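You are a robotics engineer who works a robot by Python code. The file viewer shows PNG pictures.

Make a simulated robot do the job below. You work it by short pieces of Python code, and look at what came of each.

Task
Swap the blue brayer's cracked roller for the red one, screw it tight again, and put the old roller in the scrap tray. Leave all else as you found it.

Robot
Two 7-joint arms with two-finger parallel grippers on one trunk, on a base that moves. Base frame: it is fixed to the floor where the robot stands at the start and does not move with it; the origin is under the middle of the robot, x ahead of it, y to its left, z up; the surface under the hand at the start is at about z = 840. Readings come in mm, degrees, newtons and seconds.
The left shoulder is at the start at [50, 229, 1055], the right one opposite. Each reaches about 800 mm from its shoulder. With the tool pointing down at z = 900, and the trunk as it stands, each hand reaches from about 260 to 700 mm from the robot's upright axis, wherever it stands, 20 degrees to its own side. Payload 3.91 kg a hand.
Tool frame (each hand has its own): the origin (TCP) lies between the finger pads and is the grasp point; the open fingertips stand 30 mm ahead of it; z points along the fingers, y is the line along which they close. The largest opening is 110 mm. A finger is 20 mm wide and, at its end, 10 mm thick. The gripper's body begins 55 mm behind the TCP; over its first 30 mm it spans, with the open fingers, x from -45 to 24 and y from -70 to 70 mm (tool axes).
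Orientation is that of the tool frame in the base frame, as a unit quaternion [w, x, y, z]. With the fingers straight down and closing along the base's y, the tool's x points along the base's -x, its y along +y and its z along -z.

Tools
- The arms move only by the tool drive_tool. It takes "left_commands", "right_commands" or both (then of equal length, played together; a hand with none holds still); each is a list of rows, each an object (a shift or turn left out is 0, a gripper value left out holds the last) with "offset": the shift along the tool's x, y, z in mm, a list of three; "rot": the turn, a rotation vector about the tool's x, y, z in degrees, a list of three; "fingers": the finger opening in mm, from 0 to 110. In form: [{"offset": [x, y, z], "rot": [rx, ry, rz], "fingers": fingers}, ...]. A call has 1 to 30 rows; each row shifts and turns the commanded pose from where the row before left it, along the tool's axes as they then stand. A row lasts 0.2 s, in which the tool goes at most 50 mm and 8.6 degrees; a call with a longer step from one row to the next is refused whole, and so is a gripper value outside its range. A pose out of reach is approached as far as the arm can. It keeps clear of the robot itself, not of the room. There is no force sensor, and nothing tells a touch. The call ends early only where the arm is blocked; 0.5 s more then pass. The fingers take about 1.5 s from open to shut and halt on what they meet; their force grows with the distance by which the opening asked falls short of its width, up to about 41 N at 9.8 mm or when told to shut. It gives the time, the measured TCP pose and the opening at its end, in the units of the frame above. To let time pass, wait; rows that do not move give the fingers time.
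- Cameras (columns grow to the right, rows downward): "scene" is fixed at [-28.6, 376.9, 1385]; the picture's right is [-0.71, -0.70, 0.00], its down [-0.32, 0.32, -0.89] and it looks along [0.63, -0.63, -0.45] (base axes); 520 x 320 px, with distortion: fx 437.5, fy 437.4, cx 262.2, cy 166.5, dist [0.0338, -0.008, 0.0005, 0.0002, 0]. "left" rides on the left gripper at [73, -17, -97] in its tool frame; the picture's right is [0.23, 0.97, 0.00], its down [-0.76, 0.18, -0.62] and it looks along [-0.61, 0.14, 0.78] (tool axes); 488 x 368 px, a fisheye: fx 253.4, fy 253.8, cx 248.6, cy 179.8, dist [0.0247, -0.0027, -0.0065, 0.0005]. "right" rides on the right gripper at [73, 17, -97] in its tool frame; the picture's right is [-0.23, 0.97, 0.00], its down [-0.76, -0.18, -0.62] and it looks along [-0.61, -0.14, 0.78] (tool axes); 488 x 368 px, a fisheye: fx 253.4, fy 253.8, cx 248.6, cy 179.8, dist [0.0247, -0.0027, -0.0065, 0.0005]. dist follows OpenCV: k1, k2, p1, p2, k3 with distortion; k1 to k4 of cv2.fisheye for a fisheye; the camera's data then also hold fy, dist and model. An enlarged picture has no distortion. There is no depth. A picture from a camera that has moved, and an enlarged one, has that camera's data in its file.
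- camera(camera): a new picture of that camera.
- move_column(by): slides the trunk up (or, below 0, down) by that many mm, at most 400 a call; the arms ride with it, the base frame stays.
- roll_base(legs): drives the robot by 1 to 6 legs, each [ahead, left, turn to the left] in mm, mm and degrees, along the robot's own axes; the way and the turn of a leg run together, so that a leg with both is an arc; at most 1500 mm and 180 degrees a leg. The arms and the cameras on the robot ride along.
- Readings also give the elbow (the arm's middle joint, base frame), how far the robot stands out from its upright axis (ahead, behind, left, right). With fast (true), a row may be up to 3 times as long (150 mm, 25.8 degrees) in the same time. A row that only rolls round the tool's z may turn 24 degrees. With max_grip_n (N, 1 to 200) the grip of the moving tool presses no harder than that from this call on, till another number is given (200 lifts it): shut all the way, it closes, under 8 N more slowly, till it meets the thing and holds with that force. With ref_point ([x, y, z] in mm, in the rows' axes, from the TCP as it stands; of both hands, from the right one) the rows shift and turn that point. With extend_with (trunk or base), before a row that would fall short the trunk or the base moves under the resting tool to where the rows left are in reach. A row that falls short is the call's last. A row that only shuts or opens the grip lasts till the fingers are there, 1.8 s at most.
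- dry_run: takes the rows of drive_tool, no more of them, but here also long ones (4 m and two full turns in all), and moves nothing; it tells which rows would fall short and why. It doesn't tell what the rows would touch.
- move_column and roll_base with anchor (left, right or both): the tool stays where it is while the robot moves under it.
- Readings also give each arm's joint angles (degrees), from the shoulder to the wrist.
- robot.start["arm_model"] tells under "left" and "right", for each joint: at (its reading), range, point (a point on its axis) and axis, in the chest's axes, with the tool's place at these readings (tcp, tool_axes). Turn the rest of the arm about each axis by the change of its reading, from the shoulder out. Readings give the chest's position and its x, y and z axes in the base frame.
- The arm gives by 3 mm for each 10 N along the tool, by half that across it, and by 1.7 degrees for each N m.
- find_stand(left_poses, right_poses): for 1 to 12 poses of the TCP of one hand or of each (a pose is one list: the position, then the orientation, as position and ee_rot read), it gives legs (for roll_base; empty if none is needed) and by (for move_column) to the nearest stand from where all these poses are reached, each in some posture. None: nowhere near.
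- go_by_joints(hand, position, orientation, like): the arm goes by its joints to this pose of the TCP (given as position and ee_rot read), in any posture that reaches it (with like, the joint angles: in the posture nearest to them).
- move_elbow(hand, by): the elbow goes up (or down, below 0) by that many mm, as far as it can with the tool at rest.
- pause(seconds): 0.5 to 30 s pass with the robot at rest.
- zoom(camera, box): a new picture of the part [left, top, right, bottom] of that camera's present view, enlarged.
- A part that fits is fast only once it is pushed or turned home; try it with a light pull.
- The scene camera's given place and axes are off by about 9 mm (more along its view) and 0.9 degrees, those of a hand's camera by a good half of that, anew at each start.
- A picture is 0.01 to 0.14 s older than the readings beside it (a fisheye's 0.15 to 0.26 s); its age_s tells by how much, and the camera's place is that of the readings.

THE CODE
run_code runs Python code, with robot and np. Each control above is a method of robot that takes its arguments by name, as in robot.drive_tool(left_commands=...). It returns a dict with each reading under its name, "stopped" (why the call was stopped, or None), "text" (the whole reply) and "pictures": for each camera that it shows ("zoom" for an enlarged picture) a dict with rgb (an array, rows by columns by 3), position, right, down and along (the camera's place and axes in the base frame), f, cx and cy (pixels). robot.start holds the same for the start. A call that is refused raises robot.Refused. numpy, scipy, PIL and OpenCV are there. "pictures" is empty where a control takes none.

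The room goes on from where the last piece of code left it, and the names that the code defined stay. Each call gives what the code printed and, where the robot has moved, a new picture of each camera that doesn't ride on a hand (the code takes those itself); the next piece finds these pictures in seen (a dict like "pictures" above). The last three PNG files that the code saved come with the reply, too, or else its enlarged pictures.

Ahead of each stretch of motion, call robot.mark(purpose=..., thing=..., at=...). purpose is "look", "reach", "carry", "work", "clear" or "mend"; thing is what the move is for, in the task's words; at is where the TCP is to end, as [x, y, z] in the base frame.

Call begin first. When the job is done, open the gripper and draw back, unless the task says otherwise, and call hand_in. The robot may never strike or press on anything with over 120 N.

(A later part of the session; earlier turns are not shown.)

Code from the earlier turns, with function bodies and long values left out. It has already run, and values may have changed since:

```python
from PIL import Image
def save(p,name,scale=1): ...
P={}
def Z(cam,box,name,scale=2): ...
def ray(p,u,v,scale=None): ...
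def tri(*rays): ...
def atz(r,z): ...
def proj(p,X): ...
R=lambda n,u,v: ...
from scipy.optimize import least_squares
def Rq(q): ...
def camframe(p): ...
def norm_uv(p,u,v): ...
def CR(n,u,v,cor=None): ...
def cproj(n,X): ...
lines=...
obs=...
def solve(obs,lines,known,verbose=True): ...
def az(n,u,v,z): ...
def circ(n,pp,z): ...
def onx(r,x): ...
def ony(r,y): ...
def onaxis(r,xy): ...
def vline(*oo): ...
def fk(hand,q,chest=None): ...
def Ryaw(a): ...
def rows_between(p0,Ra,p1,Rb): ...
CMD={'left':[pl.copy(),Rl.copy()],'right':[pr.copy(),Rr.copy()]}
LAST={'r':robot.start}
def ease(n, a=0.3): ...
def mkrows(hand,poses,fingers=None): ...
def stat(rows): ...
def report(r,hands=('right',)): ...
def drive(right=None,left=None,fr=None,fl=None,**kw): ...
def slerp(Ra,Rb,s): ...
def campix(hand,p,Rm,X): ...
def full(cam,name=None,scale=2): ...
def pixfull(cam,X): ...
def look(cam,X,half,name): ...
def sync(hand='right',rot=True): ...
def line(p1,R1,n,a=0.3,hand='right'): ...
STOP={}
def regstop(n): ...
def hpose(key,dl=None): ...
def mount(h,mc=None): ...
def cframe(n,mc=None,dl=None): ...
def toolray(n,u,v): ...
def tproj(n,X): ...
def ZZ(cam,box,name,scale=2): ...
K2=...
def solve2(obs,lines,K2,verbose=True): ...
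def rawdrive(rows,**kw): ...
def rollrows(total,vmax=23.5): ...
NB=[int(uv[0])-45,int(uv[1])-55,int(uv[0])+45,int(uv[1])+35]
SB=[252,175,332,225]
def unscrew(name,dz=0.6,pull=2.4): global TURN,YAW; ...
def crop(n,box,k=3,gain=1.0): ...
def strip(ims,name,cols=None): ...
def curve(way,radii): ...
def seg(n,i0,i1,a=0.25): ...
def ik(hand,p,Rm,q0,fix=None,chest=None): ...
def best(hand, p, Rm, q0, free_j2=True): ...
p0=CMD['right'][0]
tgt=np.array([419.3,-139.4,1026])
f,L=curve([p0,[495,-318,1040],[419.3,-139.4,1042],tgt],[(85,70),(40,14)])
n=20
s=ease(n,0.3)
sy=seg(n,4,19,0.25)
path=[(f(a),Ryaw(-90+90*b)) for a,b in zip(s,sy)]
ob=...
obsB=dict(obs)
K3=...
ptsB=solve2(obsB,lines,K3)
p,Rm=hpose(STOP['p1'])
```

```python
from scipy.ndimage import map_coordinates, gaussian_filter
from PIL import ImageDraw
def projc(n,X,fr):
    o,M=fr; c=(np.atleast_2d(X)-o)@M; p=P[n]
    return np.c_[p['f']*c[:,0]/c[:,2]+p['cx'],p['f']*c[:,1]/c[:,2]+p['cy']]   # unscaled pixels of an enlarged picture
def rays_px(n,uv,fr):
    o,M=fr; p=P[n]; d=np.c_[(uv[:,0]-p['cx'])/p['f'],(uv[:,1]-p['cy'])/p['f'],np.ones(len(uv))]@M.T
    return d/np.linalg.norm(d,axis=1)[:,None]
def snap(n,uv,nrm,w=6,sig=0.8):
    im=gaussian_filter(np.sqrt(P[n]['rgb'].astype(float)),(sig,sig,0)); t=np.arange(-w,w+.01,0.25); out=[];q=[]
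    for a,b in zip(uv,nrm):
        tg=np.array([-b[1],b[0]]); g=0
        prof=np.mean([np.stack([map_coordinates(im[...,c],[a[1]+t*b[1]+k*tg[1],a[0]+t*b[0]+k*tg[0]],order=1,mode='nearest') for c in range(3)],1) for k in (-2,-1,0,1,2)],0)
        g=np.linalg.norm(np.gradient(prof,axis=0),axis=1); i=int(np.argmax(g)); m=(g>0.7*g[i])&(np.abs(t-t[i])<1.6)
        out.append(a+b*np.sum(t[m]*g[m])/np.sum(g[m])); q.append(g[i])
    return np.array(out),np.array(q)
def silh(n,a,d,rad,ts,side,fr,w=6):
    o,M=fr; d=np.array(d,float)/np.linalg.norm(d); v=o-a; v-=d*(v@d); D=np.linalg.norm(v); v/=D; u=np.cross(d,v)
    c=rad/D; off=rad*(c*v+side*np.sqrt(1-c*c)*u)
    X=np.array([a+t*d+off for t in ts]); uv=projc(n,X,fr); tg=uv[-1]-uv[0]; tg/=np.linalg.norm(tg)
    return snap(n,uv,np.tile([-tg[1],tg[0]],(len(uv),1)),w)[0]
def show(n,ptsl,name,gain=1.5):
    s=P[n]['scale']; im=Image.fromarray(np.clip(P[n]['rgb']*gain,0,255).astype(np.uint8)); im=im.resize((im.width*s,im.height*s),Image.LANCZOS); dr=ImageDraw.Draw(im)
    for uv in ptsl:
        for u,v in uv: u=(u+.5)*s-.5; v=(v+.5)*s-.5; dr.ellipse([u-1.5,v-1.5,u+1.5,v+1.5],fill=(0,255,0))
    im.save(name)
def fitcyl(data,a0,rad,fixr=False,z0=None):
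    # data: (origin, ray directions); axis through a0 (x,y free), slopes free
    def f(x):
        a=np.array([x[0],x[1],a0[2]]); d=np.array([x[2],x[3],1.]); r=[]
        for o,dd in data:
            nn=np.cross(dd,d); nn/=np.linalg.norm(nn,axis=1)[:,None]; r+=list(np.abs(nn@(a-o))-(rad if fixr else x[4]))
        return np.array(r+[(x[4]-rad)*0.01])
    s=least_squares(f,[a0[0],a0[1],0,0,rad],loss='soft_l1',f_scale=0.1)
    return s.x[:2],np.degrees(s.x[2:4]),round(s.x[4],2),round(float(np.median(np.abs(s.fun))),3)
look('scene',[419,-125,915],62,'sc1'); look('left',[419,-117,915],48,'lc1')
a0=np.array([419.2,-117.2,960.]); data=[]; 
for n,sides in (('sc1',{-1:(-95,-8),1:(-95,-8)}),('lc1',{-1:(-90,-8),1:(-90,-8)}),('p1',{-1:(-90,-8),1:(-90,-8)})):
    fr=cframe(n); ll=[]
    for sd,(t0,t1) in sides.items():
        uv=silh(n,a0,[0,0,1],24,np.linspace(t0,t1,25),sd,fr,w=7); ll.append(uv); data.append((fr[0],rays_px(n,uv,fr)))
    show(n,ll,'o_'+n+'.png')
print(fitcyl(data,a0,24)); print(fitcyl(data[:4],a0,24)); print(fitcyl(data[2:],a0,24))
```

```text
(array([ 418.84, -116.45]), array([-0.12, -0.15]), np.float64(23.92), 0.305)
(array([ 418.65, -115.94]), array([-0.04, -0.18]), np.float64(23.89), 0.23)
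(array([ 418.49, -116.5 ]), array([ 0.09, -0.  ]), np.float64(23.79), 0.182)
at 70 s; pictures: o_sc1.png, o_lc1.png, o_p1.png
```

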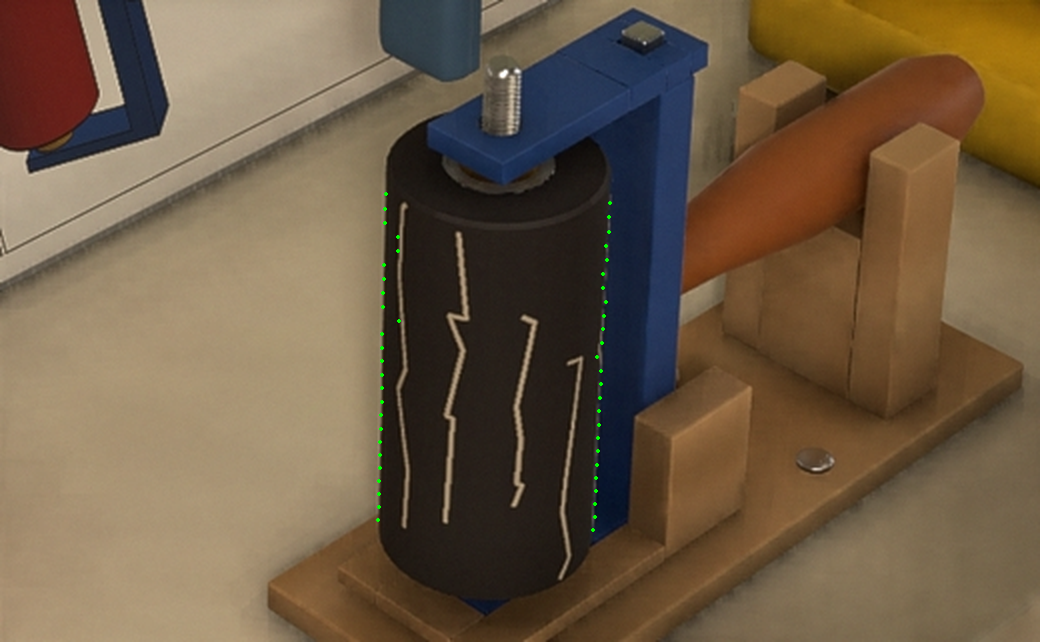

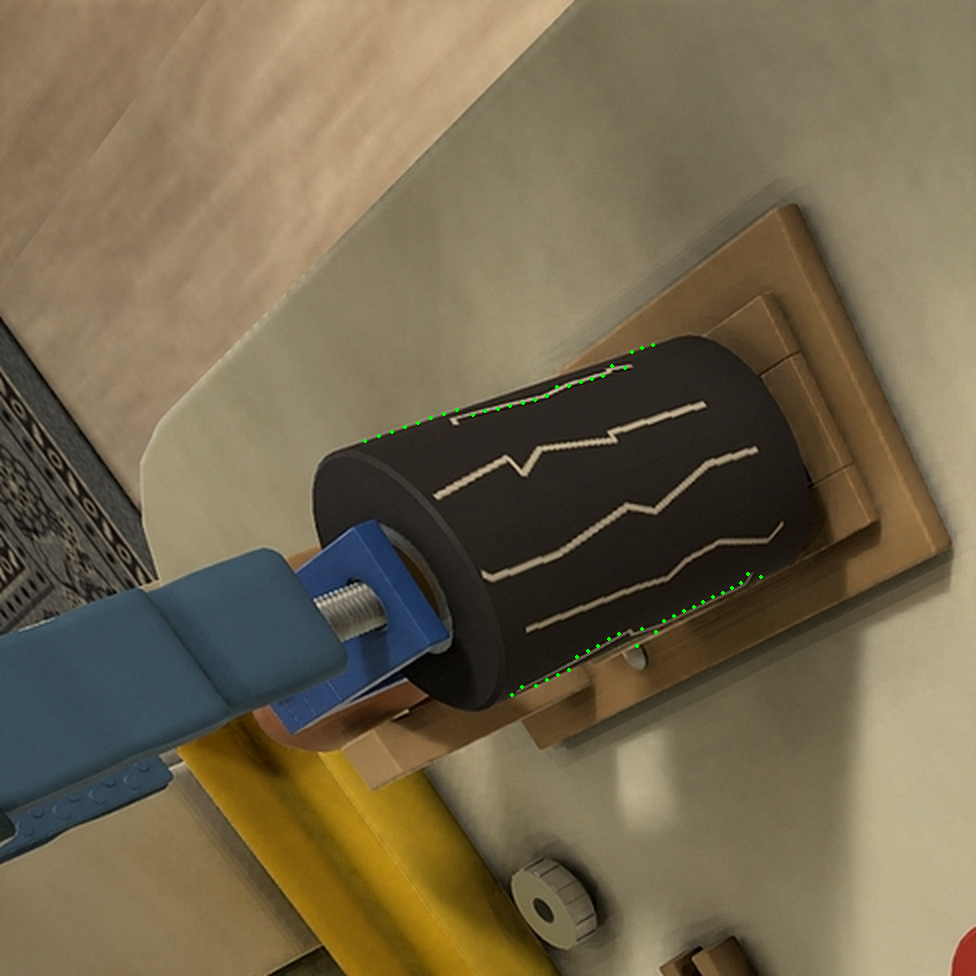

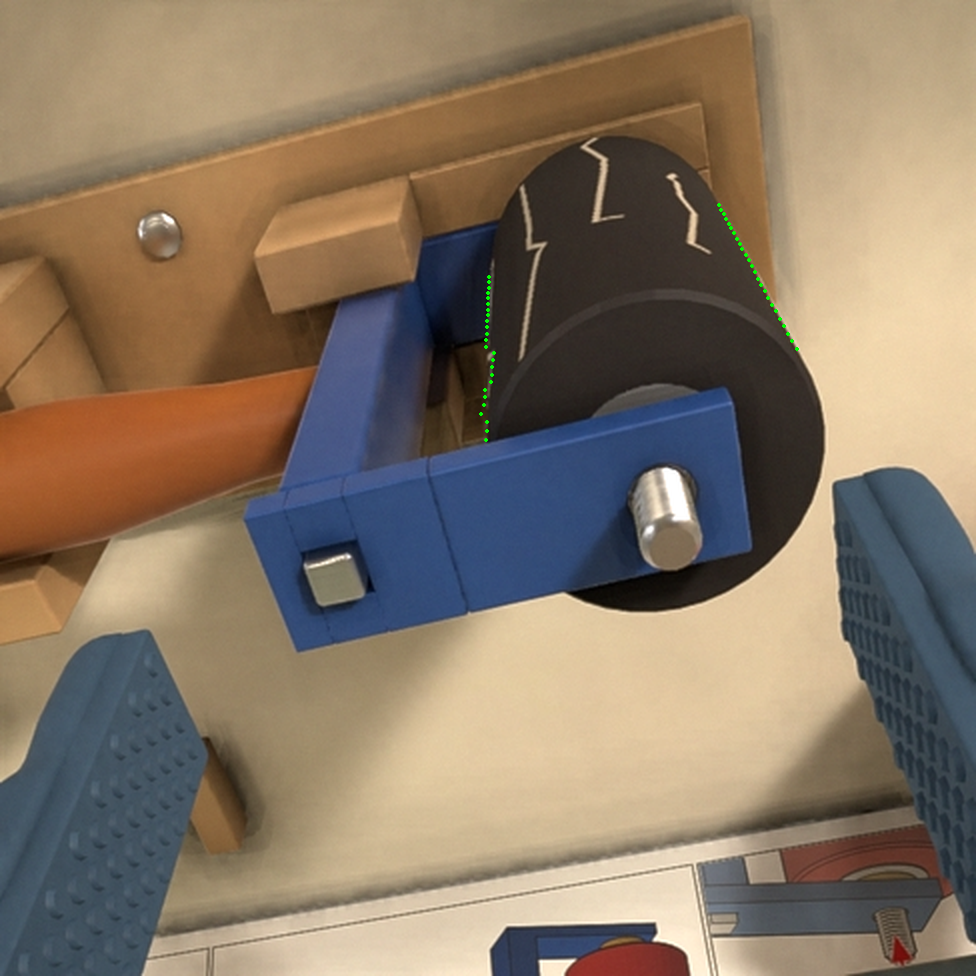

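```python
CMD['right']=[hpose(STOP['p1'])[0].copy(),Ryaw(0)]
PLT=CMD['right'][0]+Ryaw(0)@np.array([-0.4,0.65,33.6])
r=drive(right=line(PLT,Ryaw(0),5),fr=[None,None,None,76,None])
PB=[NB[0]-42,NB[1]-35,NB[2]+42,NB[3]+45]
ZZ('right',PB,'p2'); ZZ('scene',SB,'sp2')
cs=[(10.8,-33.4),(-10.8,-33.4),(10.8,33.4),(-10.8,33.4)]
print([tproj('p2',[x,y,22.2]) for x,y in cs])
```

```text
t 71.5 stopped None chest [-0.2, -0.3, 1054.0]
right [ 418.8 -138.7  992.1] err [-0.25 -0.07 -1.53] rot err [-0.23  0.    0.  ] w 76.6
   q [-52.3, 144.6, 66.7, 105.6, -61.0, 83.1, -118.0] elbow [264.3, -395.8, 1212.5]
[array([191.28, 527.19]), array([256.65, 673.05]), array([775.78, 402.84]), array([793.24, 568.27])]
at 71 s; pictures: scene, p2.png, sp2.png
```

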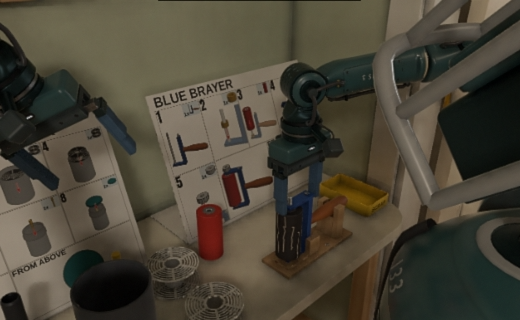

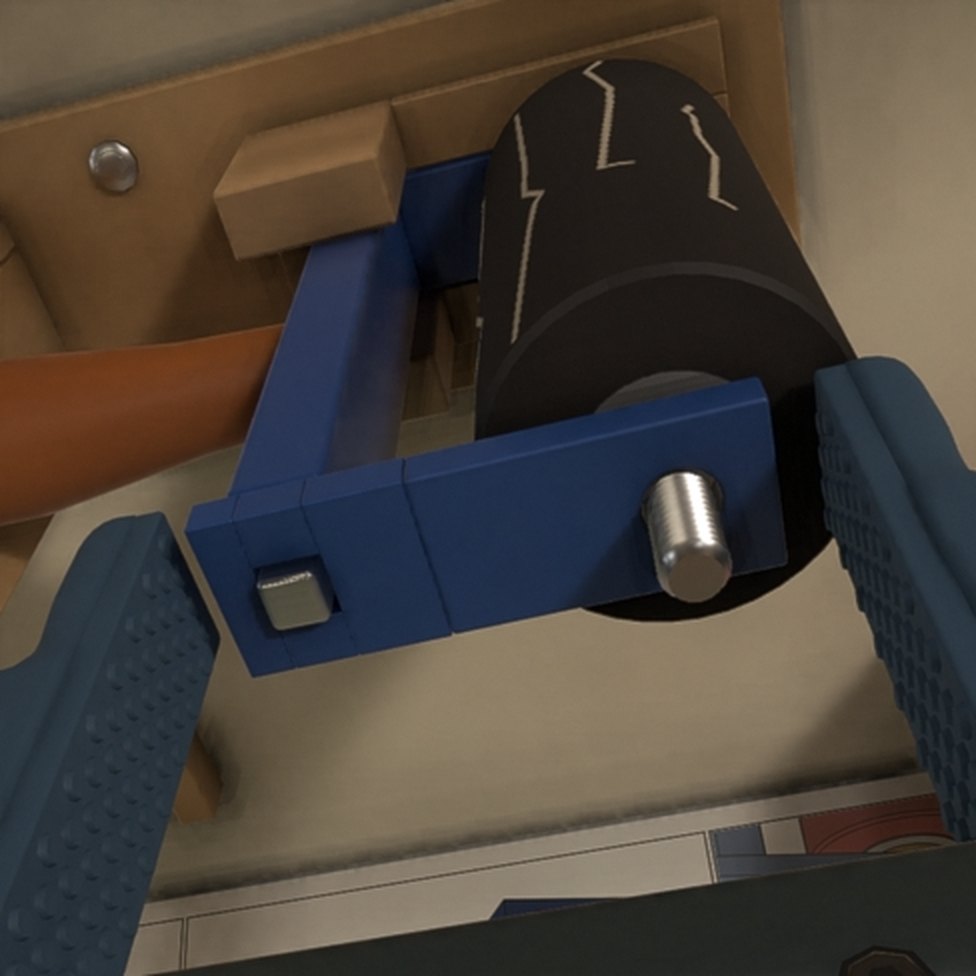

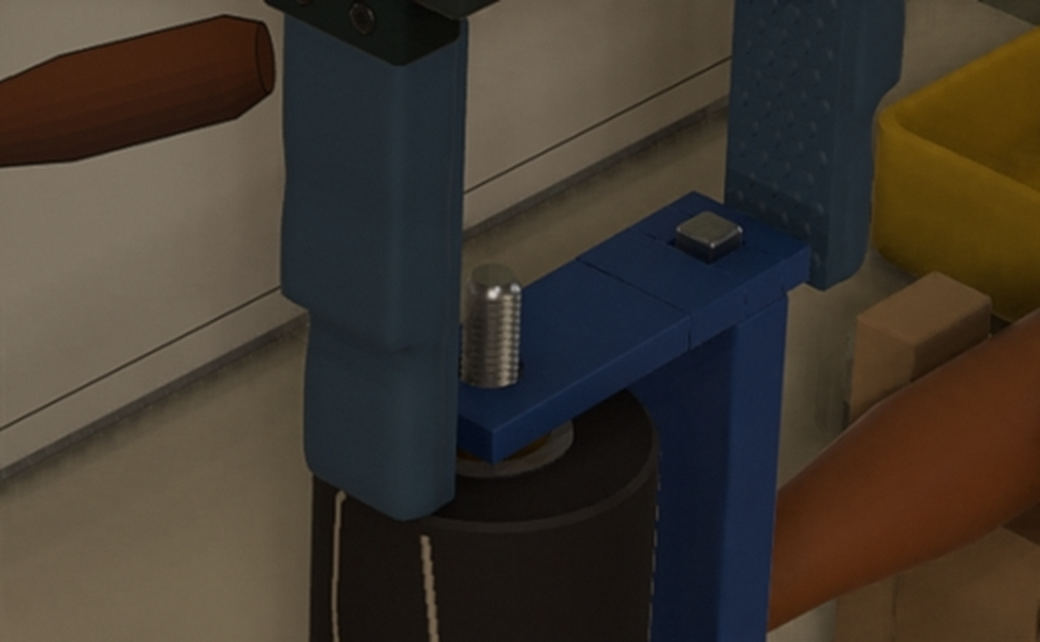

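```python
r=rawdrive([{'offset':[0,-0.65,0]},{'fingers':0}],max_grip_n=25)
ZZ('right',PB,'p3'); PLTCMD=[CMD['right'][0].copy(),CMD['right'][1].copy()]; ZZ('scene',SB,'sp3')
robot.mark(purpose='carry',thing='top plate (onto the wooden rest)',at=[538,-262,882])
r=rawdrive([{'offset':[0,0,-d]} for d in (1.5,3,3.5,2)])
ZZ('right',PB,'p4'); ZZ('scene',SB,'sp4')
```

```text
t 72.5 stopped None chest [-0.3, -0.2, 1054.0]
right [ 419.8 -139.7  992.3] err [ 0.75 -0.42 -1.33] rot err [ 0.11 -0.11  0.  ] w 66.1
   q [-52.3, 144.4, 66.6, 105.6, -61.1, 82.9, -118.2] elbow [262.5, -392.9, 1209.4]
t 73.6 stopped None chest [-0.3, -0.2, 1054.0]
right [ 418.5 -139.6 1001.8] err [-0.55 -0.32 -1.83] rot err [ 0.11 -0.11  0.  ] w 66.1
   q [-51.4, 144.5, 67.0, 104.9, -60.0, 84.0, -118.5] elbow [260.9, -391.9, 1212.9]
at 74 s; pictures: scene, sp3.png, p4.png, sp4.png
```

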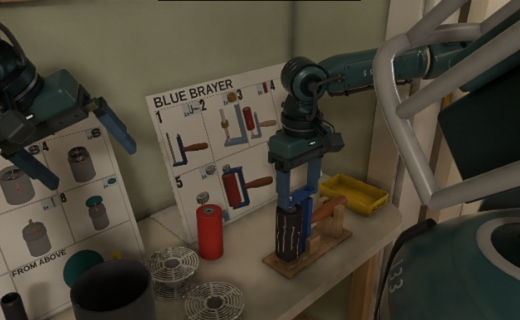

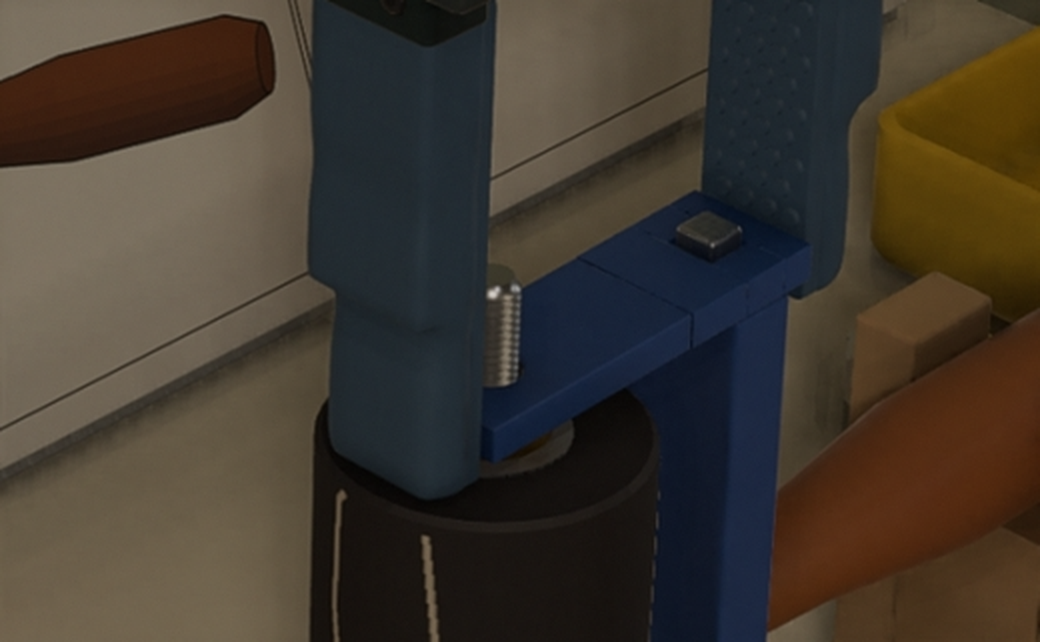

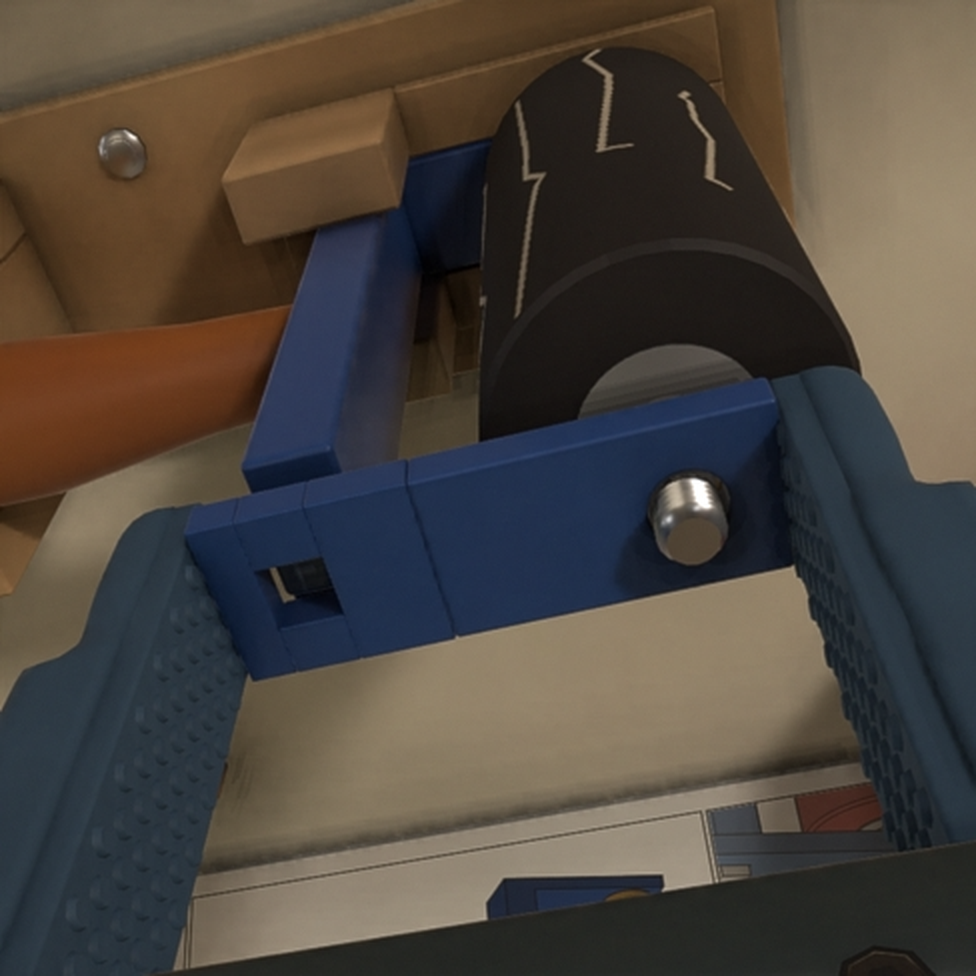

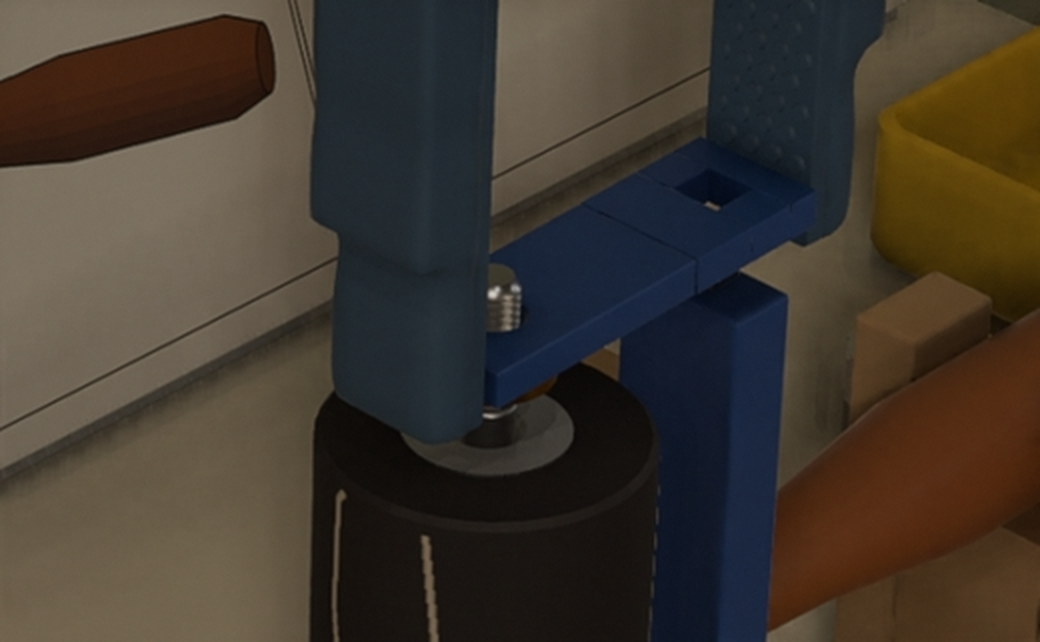

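```python
r=rawdrive([{'offset':[0,0,-d]} for d in (2,4,6,6,5,3)])
ZZ('right',PB,'p5'); ZZ('scene',SB,'sp5'); P5CMD=CMD['right'][0].copy()
if r['right_gripper_width']>60:
    RESTP=np.array([538.3,-257.8,882.3])
    p0=CMD['right'][0]
    f,L=curve([p0,[RESTP[0],RESTP[1],1032],RESTP],[(75,80)])
    n=17; path=[(f(a),Ryaw(0)) for a in ease(n,0.35)]
    print(stat(mkrows('right',path)))
    r=drive(right=path)
    ZZ('right',PB,'p6'); print(hpose(STOP['p6'])[0])
```

```text
t 75.2 stopped None chest [-0.3, -0.2, 1054.0]
right [ 418.5 -137.3 1029.1] err [-0.55  1.98 -0.53] rot err [ 0.11 -0.11  0.  ] w 66.1
   q [-49.0, 145.2, 68.2, 102.5, -57.3, 87.1, -119.7] elbow [254.9, -392.9, 1221.2]
(17, np.float64(26.1), np.float64(0.0))
t 79.1 stopped None chest [-0.5, -0.1, 1053.1]
right [ 538.3 -256.2  880.5] err [ 0.   1.6 -1.8] rot err [ 0.   -0.11  0.  ] w 66.1
   q [-67.1, 141.9, 56.1, 81.2, -68.8, 74.6, -145.2] elbow [285.5, -409.0, 1141.1]
[ 539.46 -256.53  880.47]
at 79 s; pictures: scene, p5.png, sp5.png, p6.png
```

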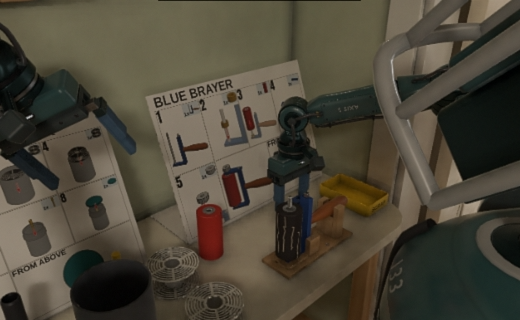

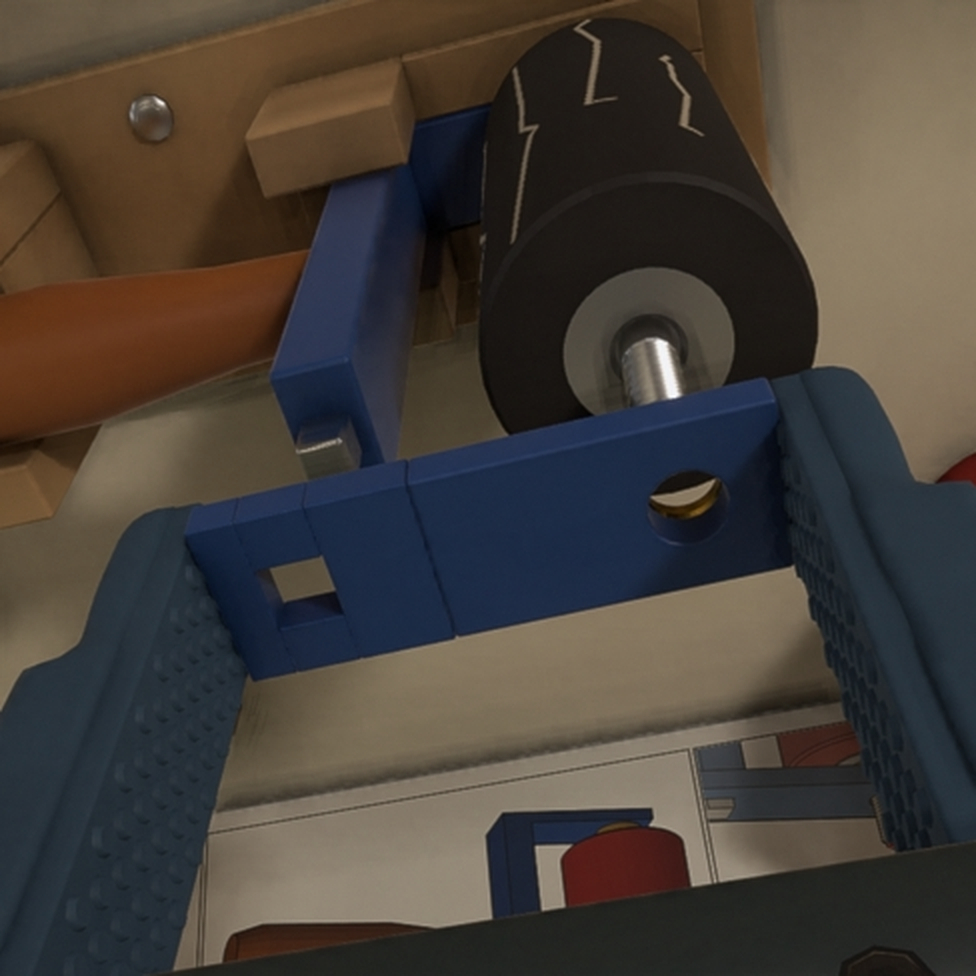

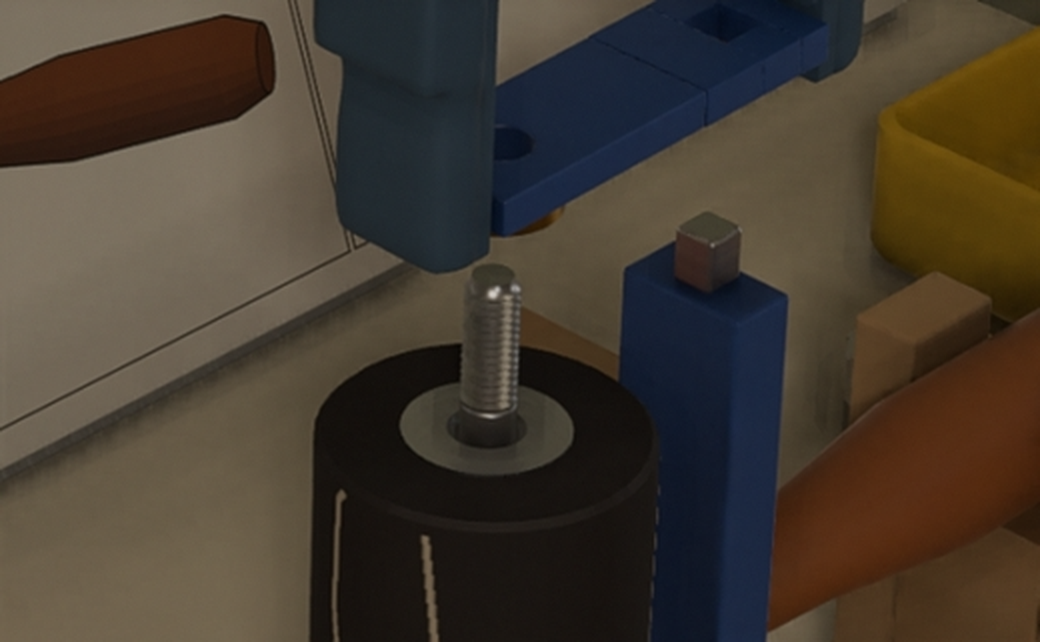

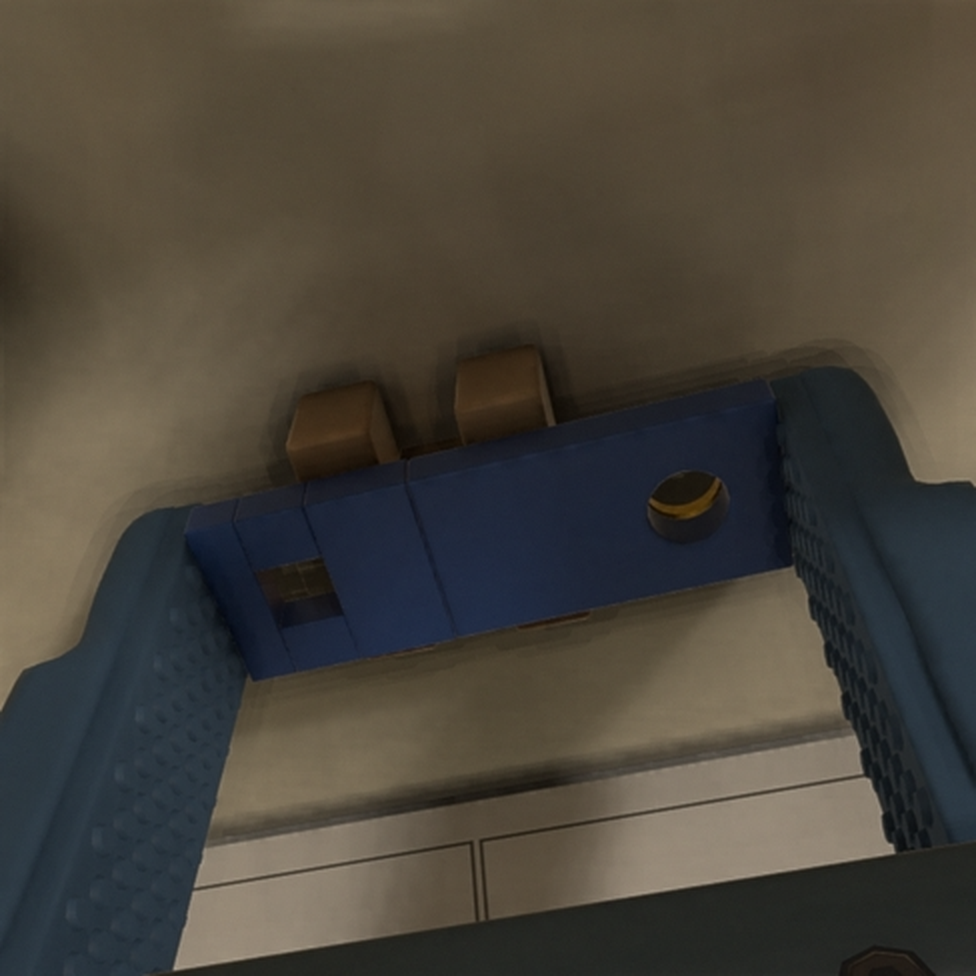

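```python
for z in (27,28,29,30,31,32):
    print(z,[atz(toolray('p6',u,v),z)[:2] for u,v in [(287,446),(372,426),(456,405),(540,388),(590,617),(435,650)]])
print('bottom',[atz(toolray('p6',u,v),42)[:2] for u,v in [(301,395),(377,380),(458,362),(538,345)]])
print('plate',[atz(toolray('p6',u,v),22)[:2] for u,v in [(187,534),(252,681),(775,401),(793,567)]])
ZZ('right',[NB[0]+5,NB[1]+10,NB[2]-5,NB[3]-0],'p6z')
```

```text
27 [array([ 15.81, -20.77]), array([ 15.97, -10.65]), array([16.27, -0.81]), array([16.1 ,  8.73]), array([-15.45,   8.41]), array([-15.89, -11.89])]
28 [array([ 15.35, -21.06]), array([ 15.51, -10.87]), array([15.81, -0.95]), array([15.64,  8.66]), array([-16.15,   8.34]), array([-16.6 , -12.11])]
29 [array([ 14.89, -21.35]), array([ 15.05, -11.08]), array([15.36, -1.09]), array([15.18,  8.6 ]), array([-16.85,   8.27]), array([-17.3 , -12.34])]
30 [array([ 14.43, -21.65]), array([ 14.59, -11.3 ]), array([14.9 , -1.23]), array([14.73,  8.53]), array([-17.55,   8.2 ]), array([-18.  , -12.56])]
31 [array([ 13.97, -21.94]), array([ 14.14, -11.51]), array([14.44, -1.37]), array([14.27,  8.46]), array([-18.25,   8.13]), array([-18.7 , -12.79])]
32 [array([ 13.51, -22.23]), array([ 13.68, -11.73]), array([13.99, -1.51]), array([13.81,  8.4 ]), array([-18.95,   8.06]), array([-19.4 , -13.01])]
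bottom [array([ 15.11, -21.18]), array([ 14.85, -11.5 ]), array([14.82, -1.26]), array([14.71,  8.65])]
plate [array([ 10.18, -34.14]), array([-11.71, -34.32]), array([11.14, 33.31]), array([-10.48,  33.36])]
at 79 s; pictures: p6z.png
```

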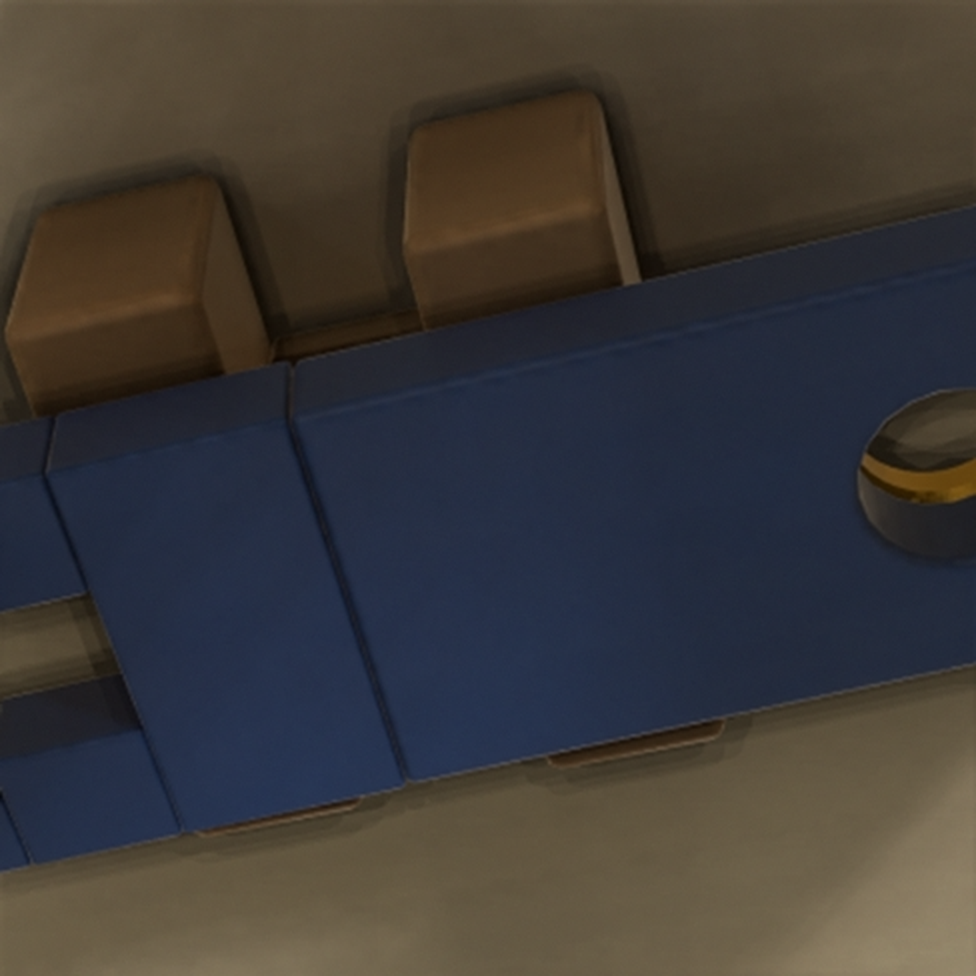

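```python
r=rawdrive([{'offset':[0,-2.5,0.2]},{'offset':[0,0,0.9]},{'offset':[0,0,0]}])
ZZ('right',PB,'p7')
robot.mark(purpose='clear',thing='top plate',at=[538,-260,930])
r=rawdrive([{'fingers':78}])
ZZ('right',PB,'p8'); RESTCMD=CMD['right'][0].copy()
```

```text
t 79.7 stopped None chest [-0.6, 0.1, 1053.0]
right [ 538.8 -260.9  880.1] err [ 0.5 -0.6 -1.1] rot err [ 0.11 -0.23  0.  ] w 66.1
   q [-66.2, 141.9, 54.4, 81.2, -67.8, 73.7, -146.0] elbow [288.2, -409.3, 1148.5]
t 80.3 stopped None chest [-0.5, -0.1, 1052.9]
right [ 538.6 -260.   879. ] err [ 0.3  0.3 -2.2] rot err [ 0.11 -0.23  0.  ] w 78.5
   q [-66.3, 141.9, 54.4, 81.2, -67.9, 73.6, -146.0] elbow [288.2, -409.3, 1148.5]
at 80 s; pictures: scene, p7.png, p8.png
```

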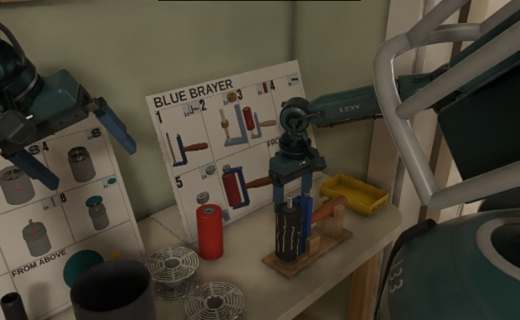

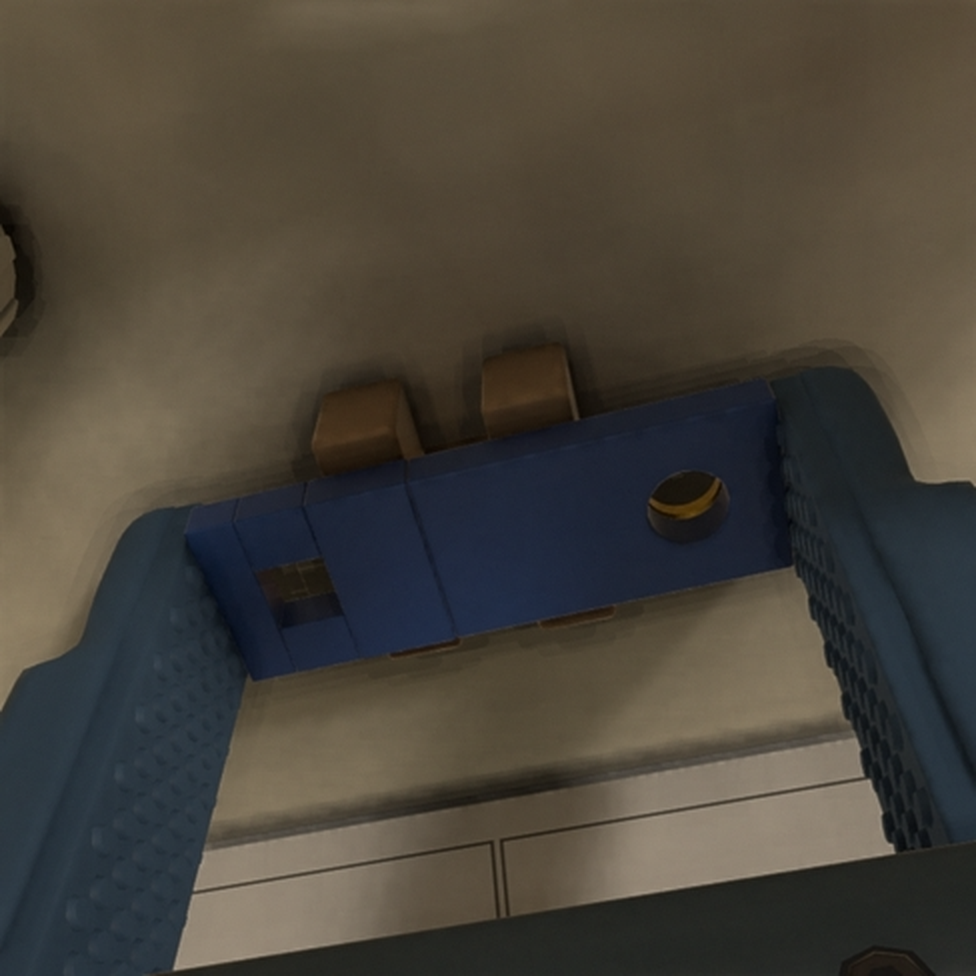

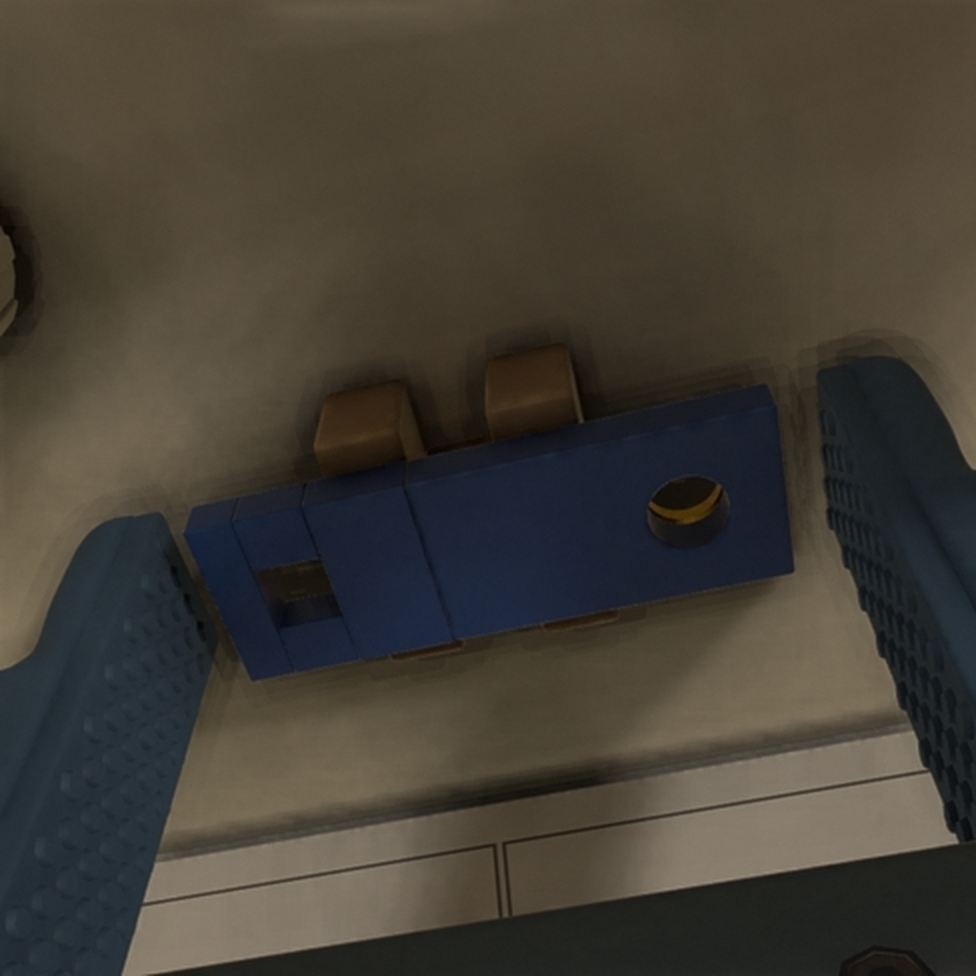

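```python
ZZ('scene',[330,100,450,260],'sd'); look('left',[420,-461,1000],50,'ld'); ZZ('scene',[280,60,420,190],'sarm')
```

```text
at 80 s; pictures: sd.png, ld.png, sarm.png
```

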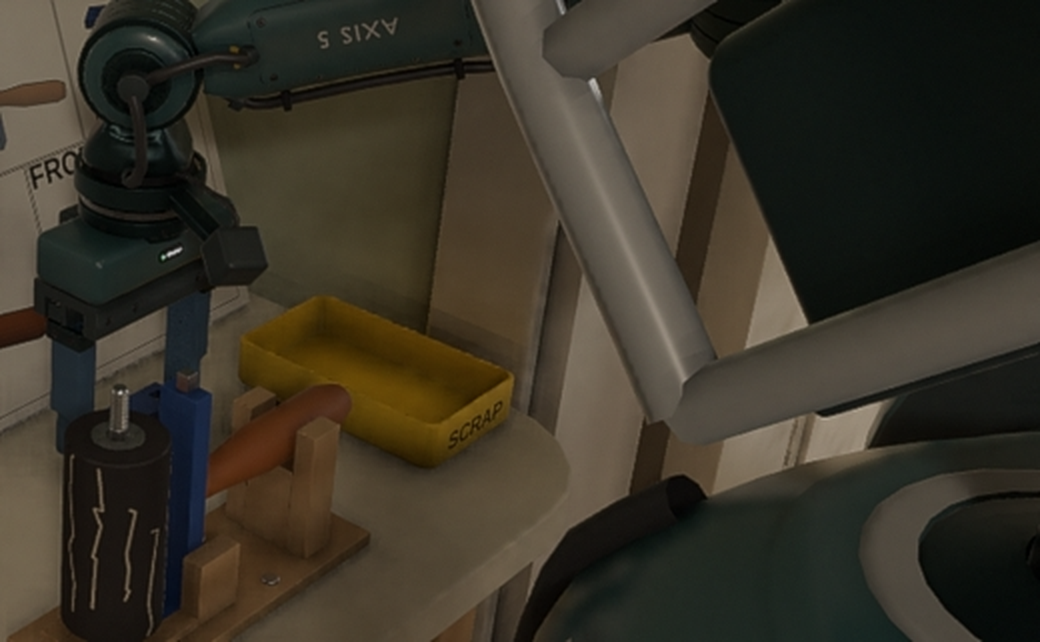

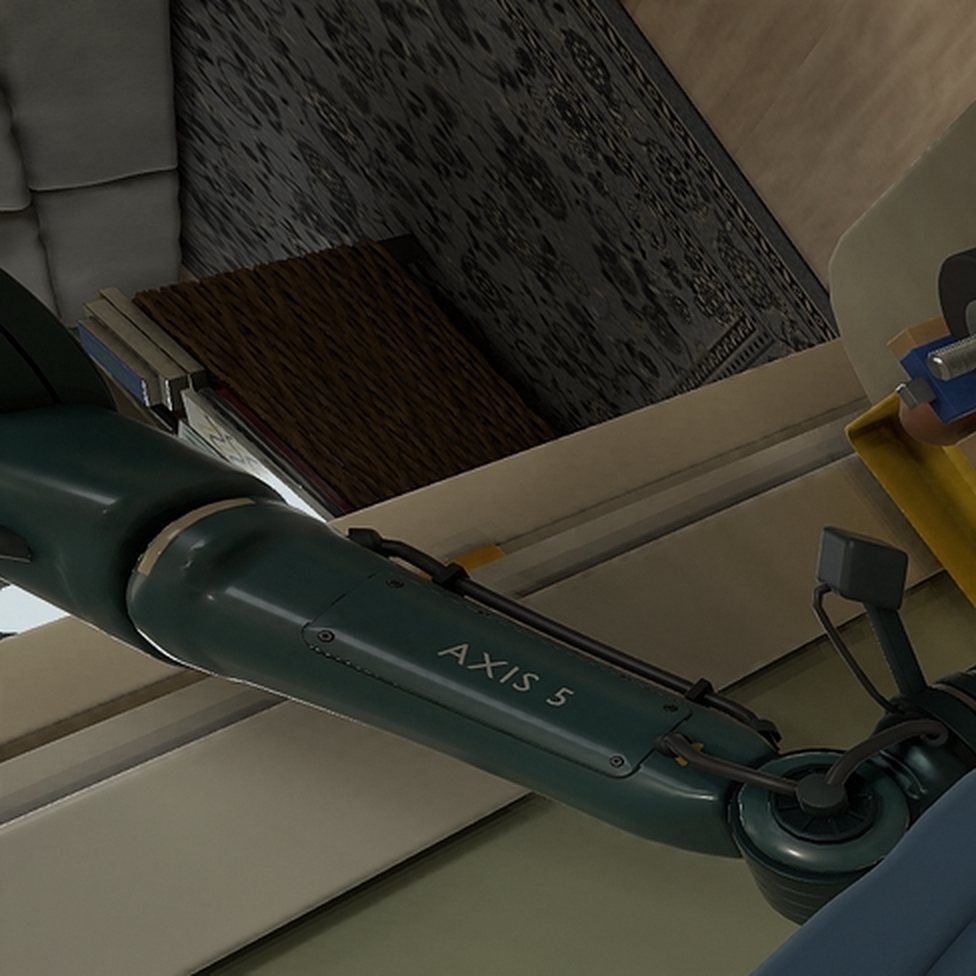

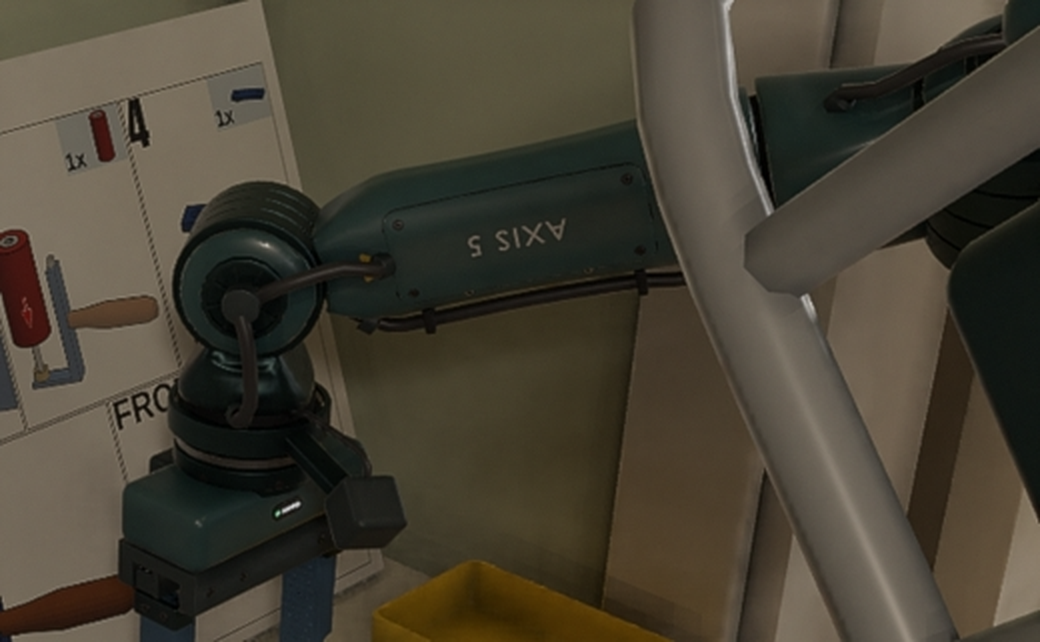

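```python
print('far edge',vline(('sd',440,200),('ld',400,852)),'near edge',vline(('sd',545,300),('ld',200,760)),vline(('sd',545,300),('ld',700,510)))
print('jamb',vline(('sd',572,300),('ld',700,492)), vline(('sd',680,270),('ld',700,465)))
# forearm radius
J=fk('right',LAST['r']['right_joint angles'])[2]; el,wr=J[3],J[5]
for n,pp in (('ld',[(400,545),(330,715),(600,650),(560,808),(280,497),(190,670)]),('sarm',[(500,148),(520,297),(620,120)])):
    for u,v in pp:
        o,d=CR(n,u,v); a=(wr-el)/np.linalg.norm(wr-el); nn=np.cross(d,a); nn/=np.linalg.norm(nn)
        t=np.linalg.lstsq(np.c_[a,-d],o-el,rcond=None)[0][0]; print(n,round(nn@(o-el),1),'at',round(t))
cur=CMD['right']
for ztop in (1060,1075,1090):
    rows=[rows_between(cur[0],cur[1],[538,-260,1030],Ryaw(0)),rows_between([538,-260,1030],Ryaw(0),[419,-116.6,1030],Ryaw(-90)),{'offset':[0,0,85]},{'offset':[0,0,-(ztop-945)]}]
    print(ztop,robot.dry_run(right_commands=rows)['text'])
```

```text
far edge [ 475.41 -457.11] near edge [ 414.55 -485.  ] [ 405.53 -467.1 ]
jamb [ 397.36 -483.79] [ 378.22 -579.64]
ld -28.9 at 136
ld 37.0 at 151
ld -27.4 at 201
ld 33.5 at 220
ld -25.0 at 103
ld 42.5 at 115
sarm 31.9 at 194
sarm -27.3 at 194
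sarm 34.7 at 147
1060 every row is in reach
1075 right hand would fall short: row 4 (row 4: joint 2 at its end (1 is at the shoulder); short by 19.0 mm and 0.0 degrees; another posture of the arm reaches the last pose; with extend_with the robot looks for a place from which the rows are in reach)
1090 right hand would fall short: row 4 (row 4: joint 2 at its end (1 is at the shoulder); short by 33.0 mm and 0.0 degrees; another posture of the arm reaches the last pose; with extend_with the robot looks for a place from which the rows are in reach)
at 80 s; pictures: scene
```

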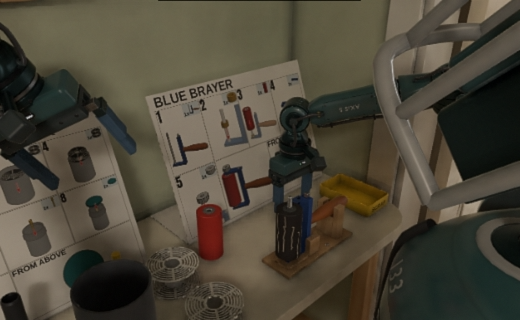

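```python
for k,pp,yw in (('rest',(538,-260,841),0),('nut',(495,-318,832),-90),('tray',(445,-387,898),-90)):
    print(k,best('right',np.array(pp,float),Ryaw(yw),np.array(LAST['r']['right_joint angles'])))
r=robot.move_column(by=40); 
CMD['right'][0]=CMD['right'][0]+[0,0,40]; CMD['left'][0]=CMD['left'][0]+[0,0,40]; report(r,('right','left'))
p0=CMD['right'][0]
tgt=np.array([419.0,-116.7,1012])
f,L=curve([p0,[p0[0],p0[1],1042],[419,-116.7,1044],tgt],[(70,70),(45,26)])
n=17; s=ease(n,0.3); sy=seg(n,1,16,0.22)
path=[(f(a),Ryaw(-90*b)) for a,b in zip(s,sy)]
for p,_ in path: print(p.round(),end=' ')
rows=mkrows('right',path); print(stat(rows))
print(robot.dry_run(right_commands=rows+[{'offset':[0,0,57]},{'offset':[0,0,-135]}])['text'])
```

```text
rest (array([ -65.,  146.,   44.,   81.,  -62.,   64., -148.]), np.float64(0.9), array([ 296., -390., 1153.]), True)
nut (array([-57., 138.,  32.,  91., -63.,  59., -61.]), np.float64(9.0), array([ 258., -429., 1170.]), True)
tray (array([-41., 122.,  30.,  99., -68.,  72., -66.]), np.float64(25.3), array([ 175., -487., 1173.]), True)
t 81.4 stopped None chest [-1.1, -0.8, 1095.5]
right [ 538.4 -260.8  919.8] err [ 0.1 -0.5 -1.4] rot err [ 0.11 -0.23  0.  ] w 78.5
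   q [-66.6, 141.8, 54.7, 81.3, -68.2, 73.6, -145.8] elbow [288.1, -406.7, 1186.9]
left [ 520.9  185.7 1173.9] err [ 0.9  0.7 -1.1] rot err [-0.02  0.06  0.29] w 110.1
   q [107.6, 37.0, -71.8, 66.4, -62.1, 103.2, -172.3] elbow [292.8, 400.7, 1178.4]
[ 538. -260.  924.] [ 538. -260.  931.] [ 538. -260.  943.] [ 538. -260.  961.] [ 538. -260.  983.] [ 534. -255. 1008.] [ 525. -244. 1028.] [ 511. -227. 1039.] [ 495. -208. 1043.] [ 479. -188. 1043.] [ 462. -169. 1043.] [ 446. -150. 1044.] [ 432. -133. 1041.] [ 423. -121. 1033.] [ 419. -117. 1022.] [ 419. -117. 1014.] [ 419. -117. 1012.] (17, np.float64(25.3), np.float64(7.7))
every row is in reach
at 81 s; pictures: scene
```

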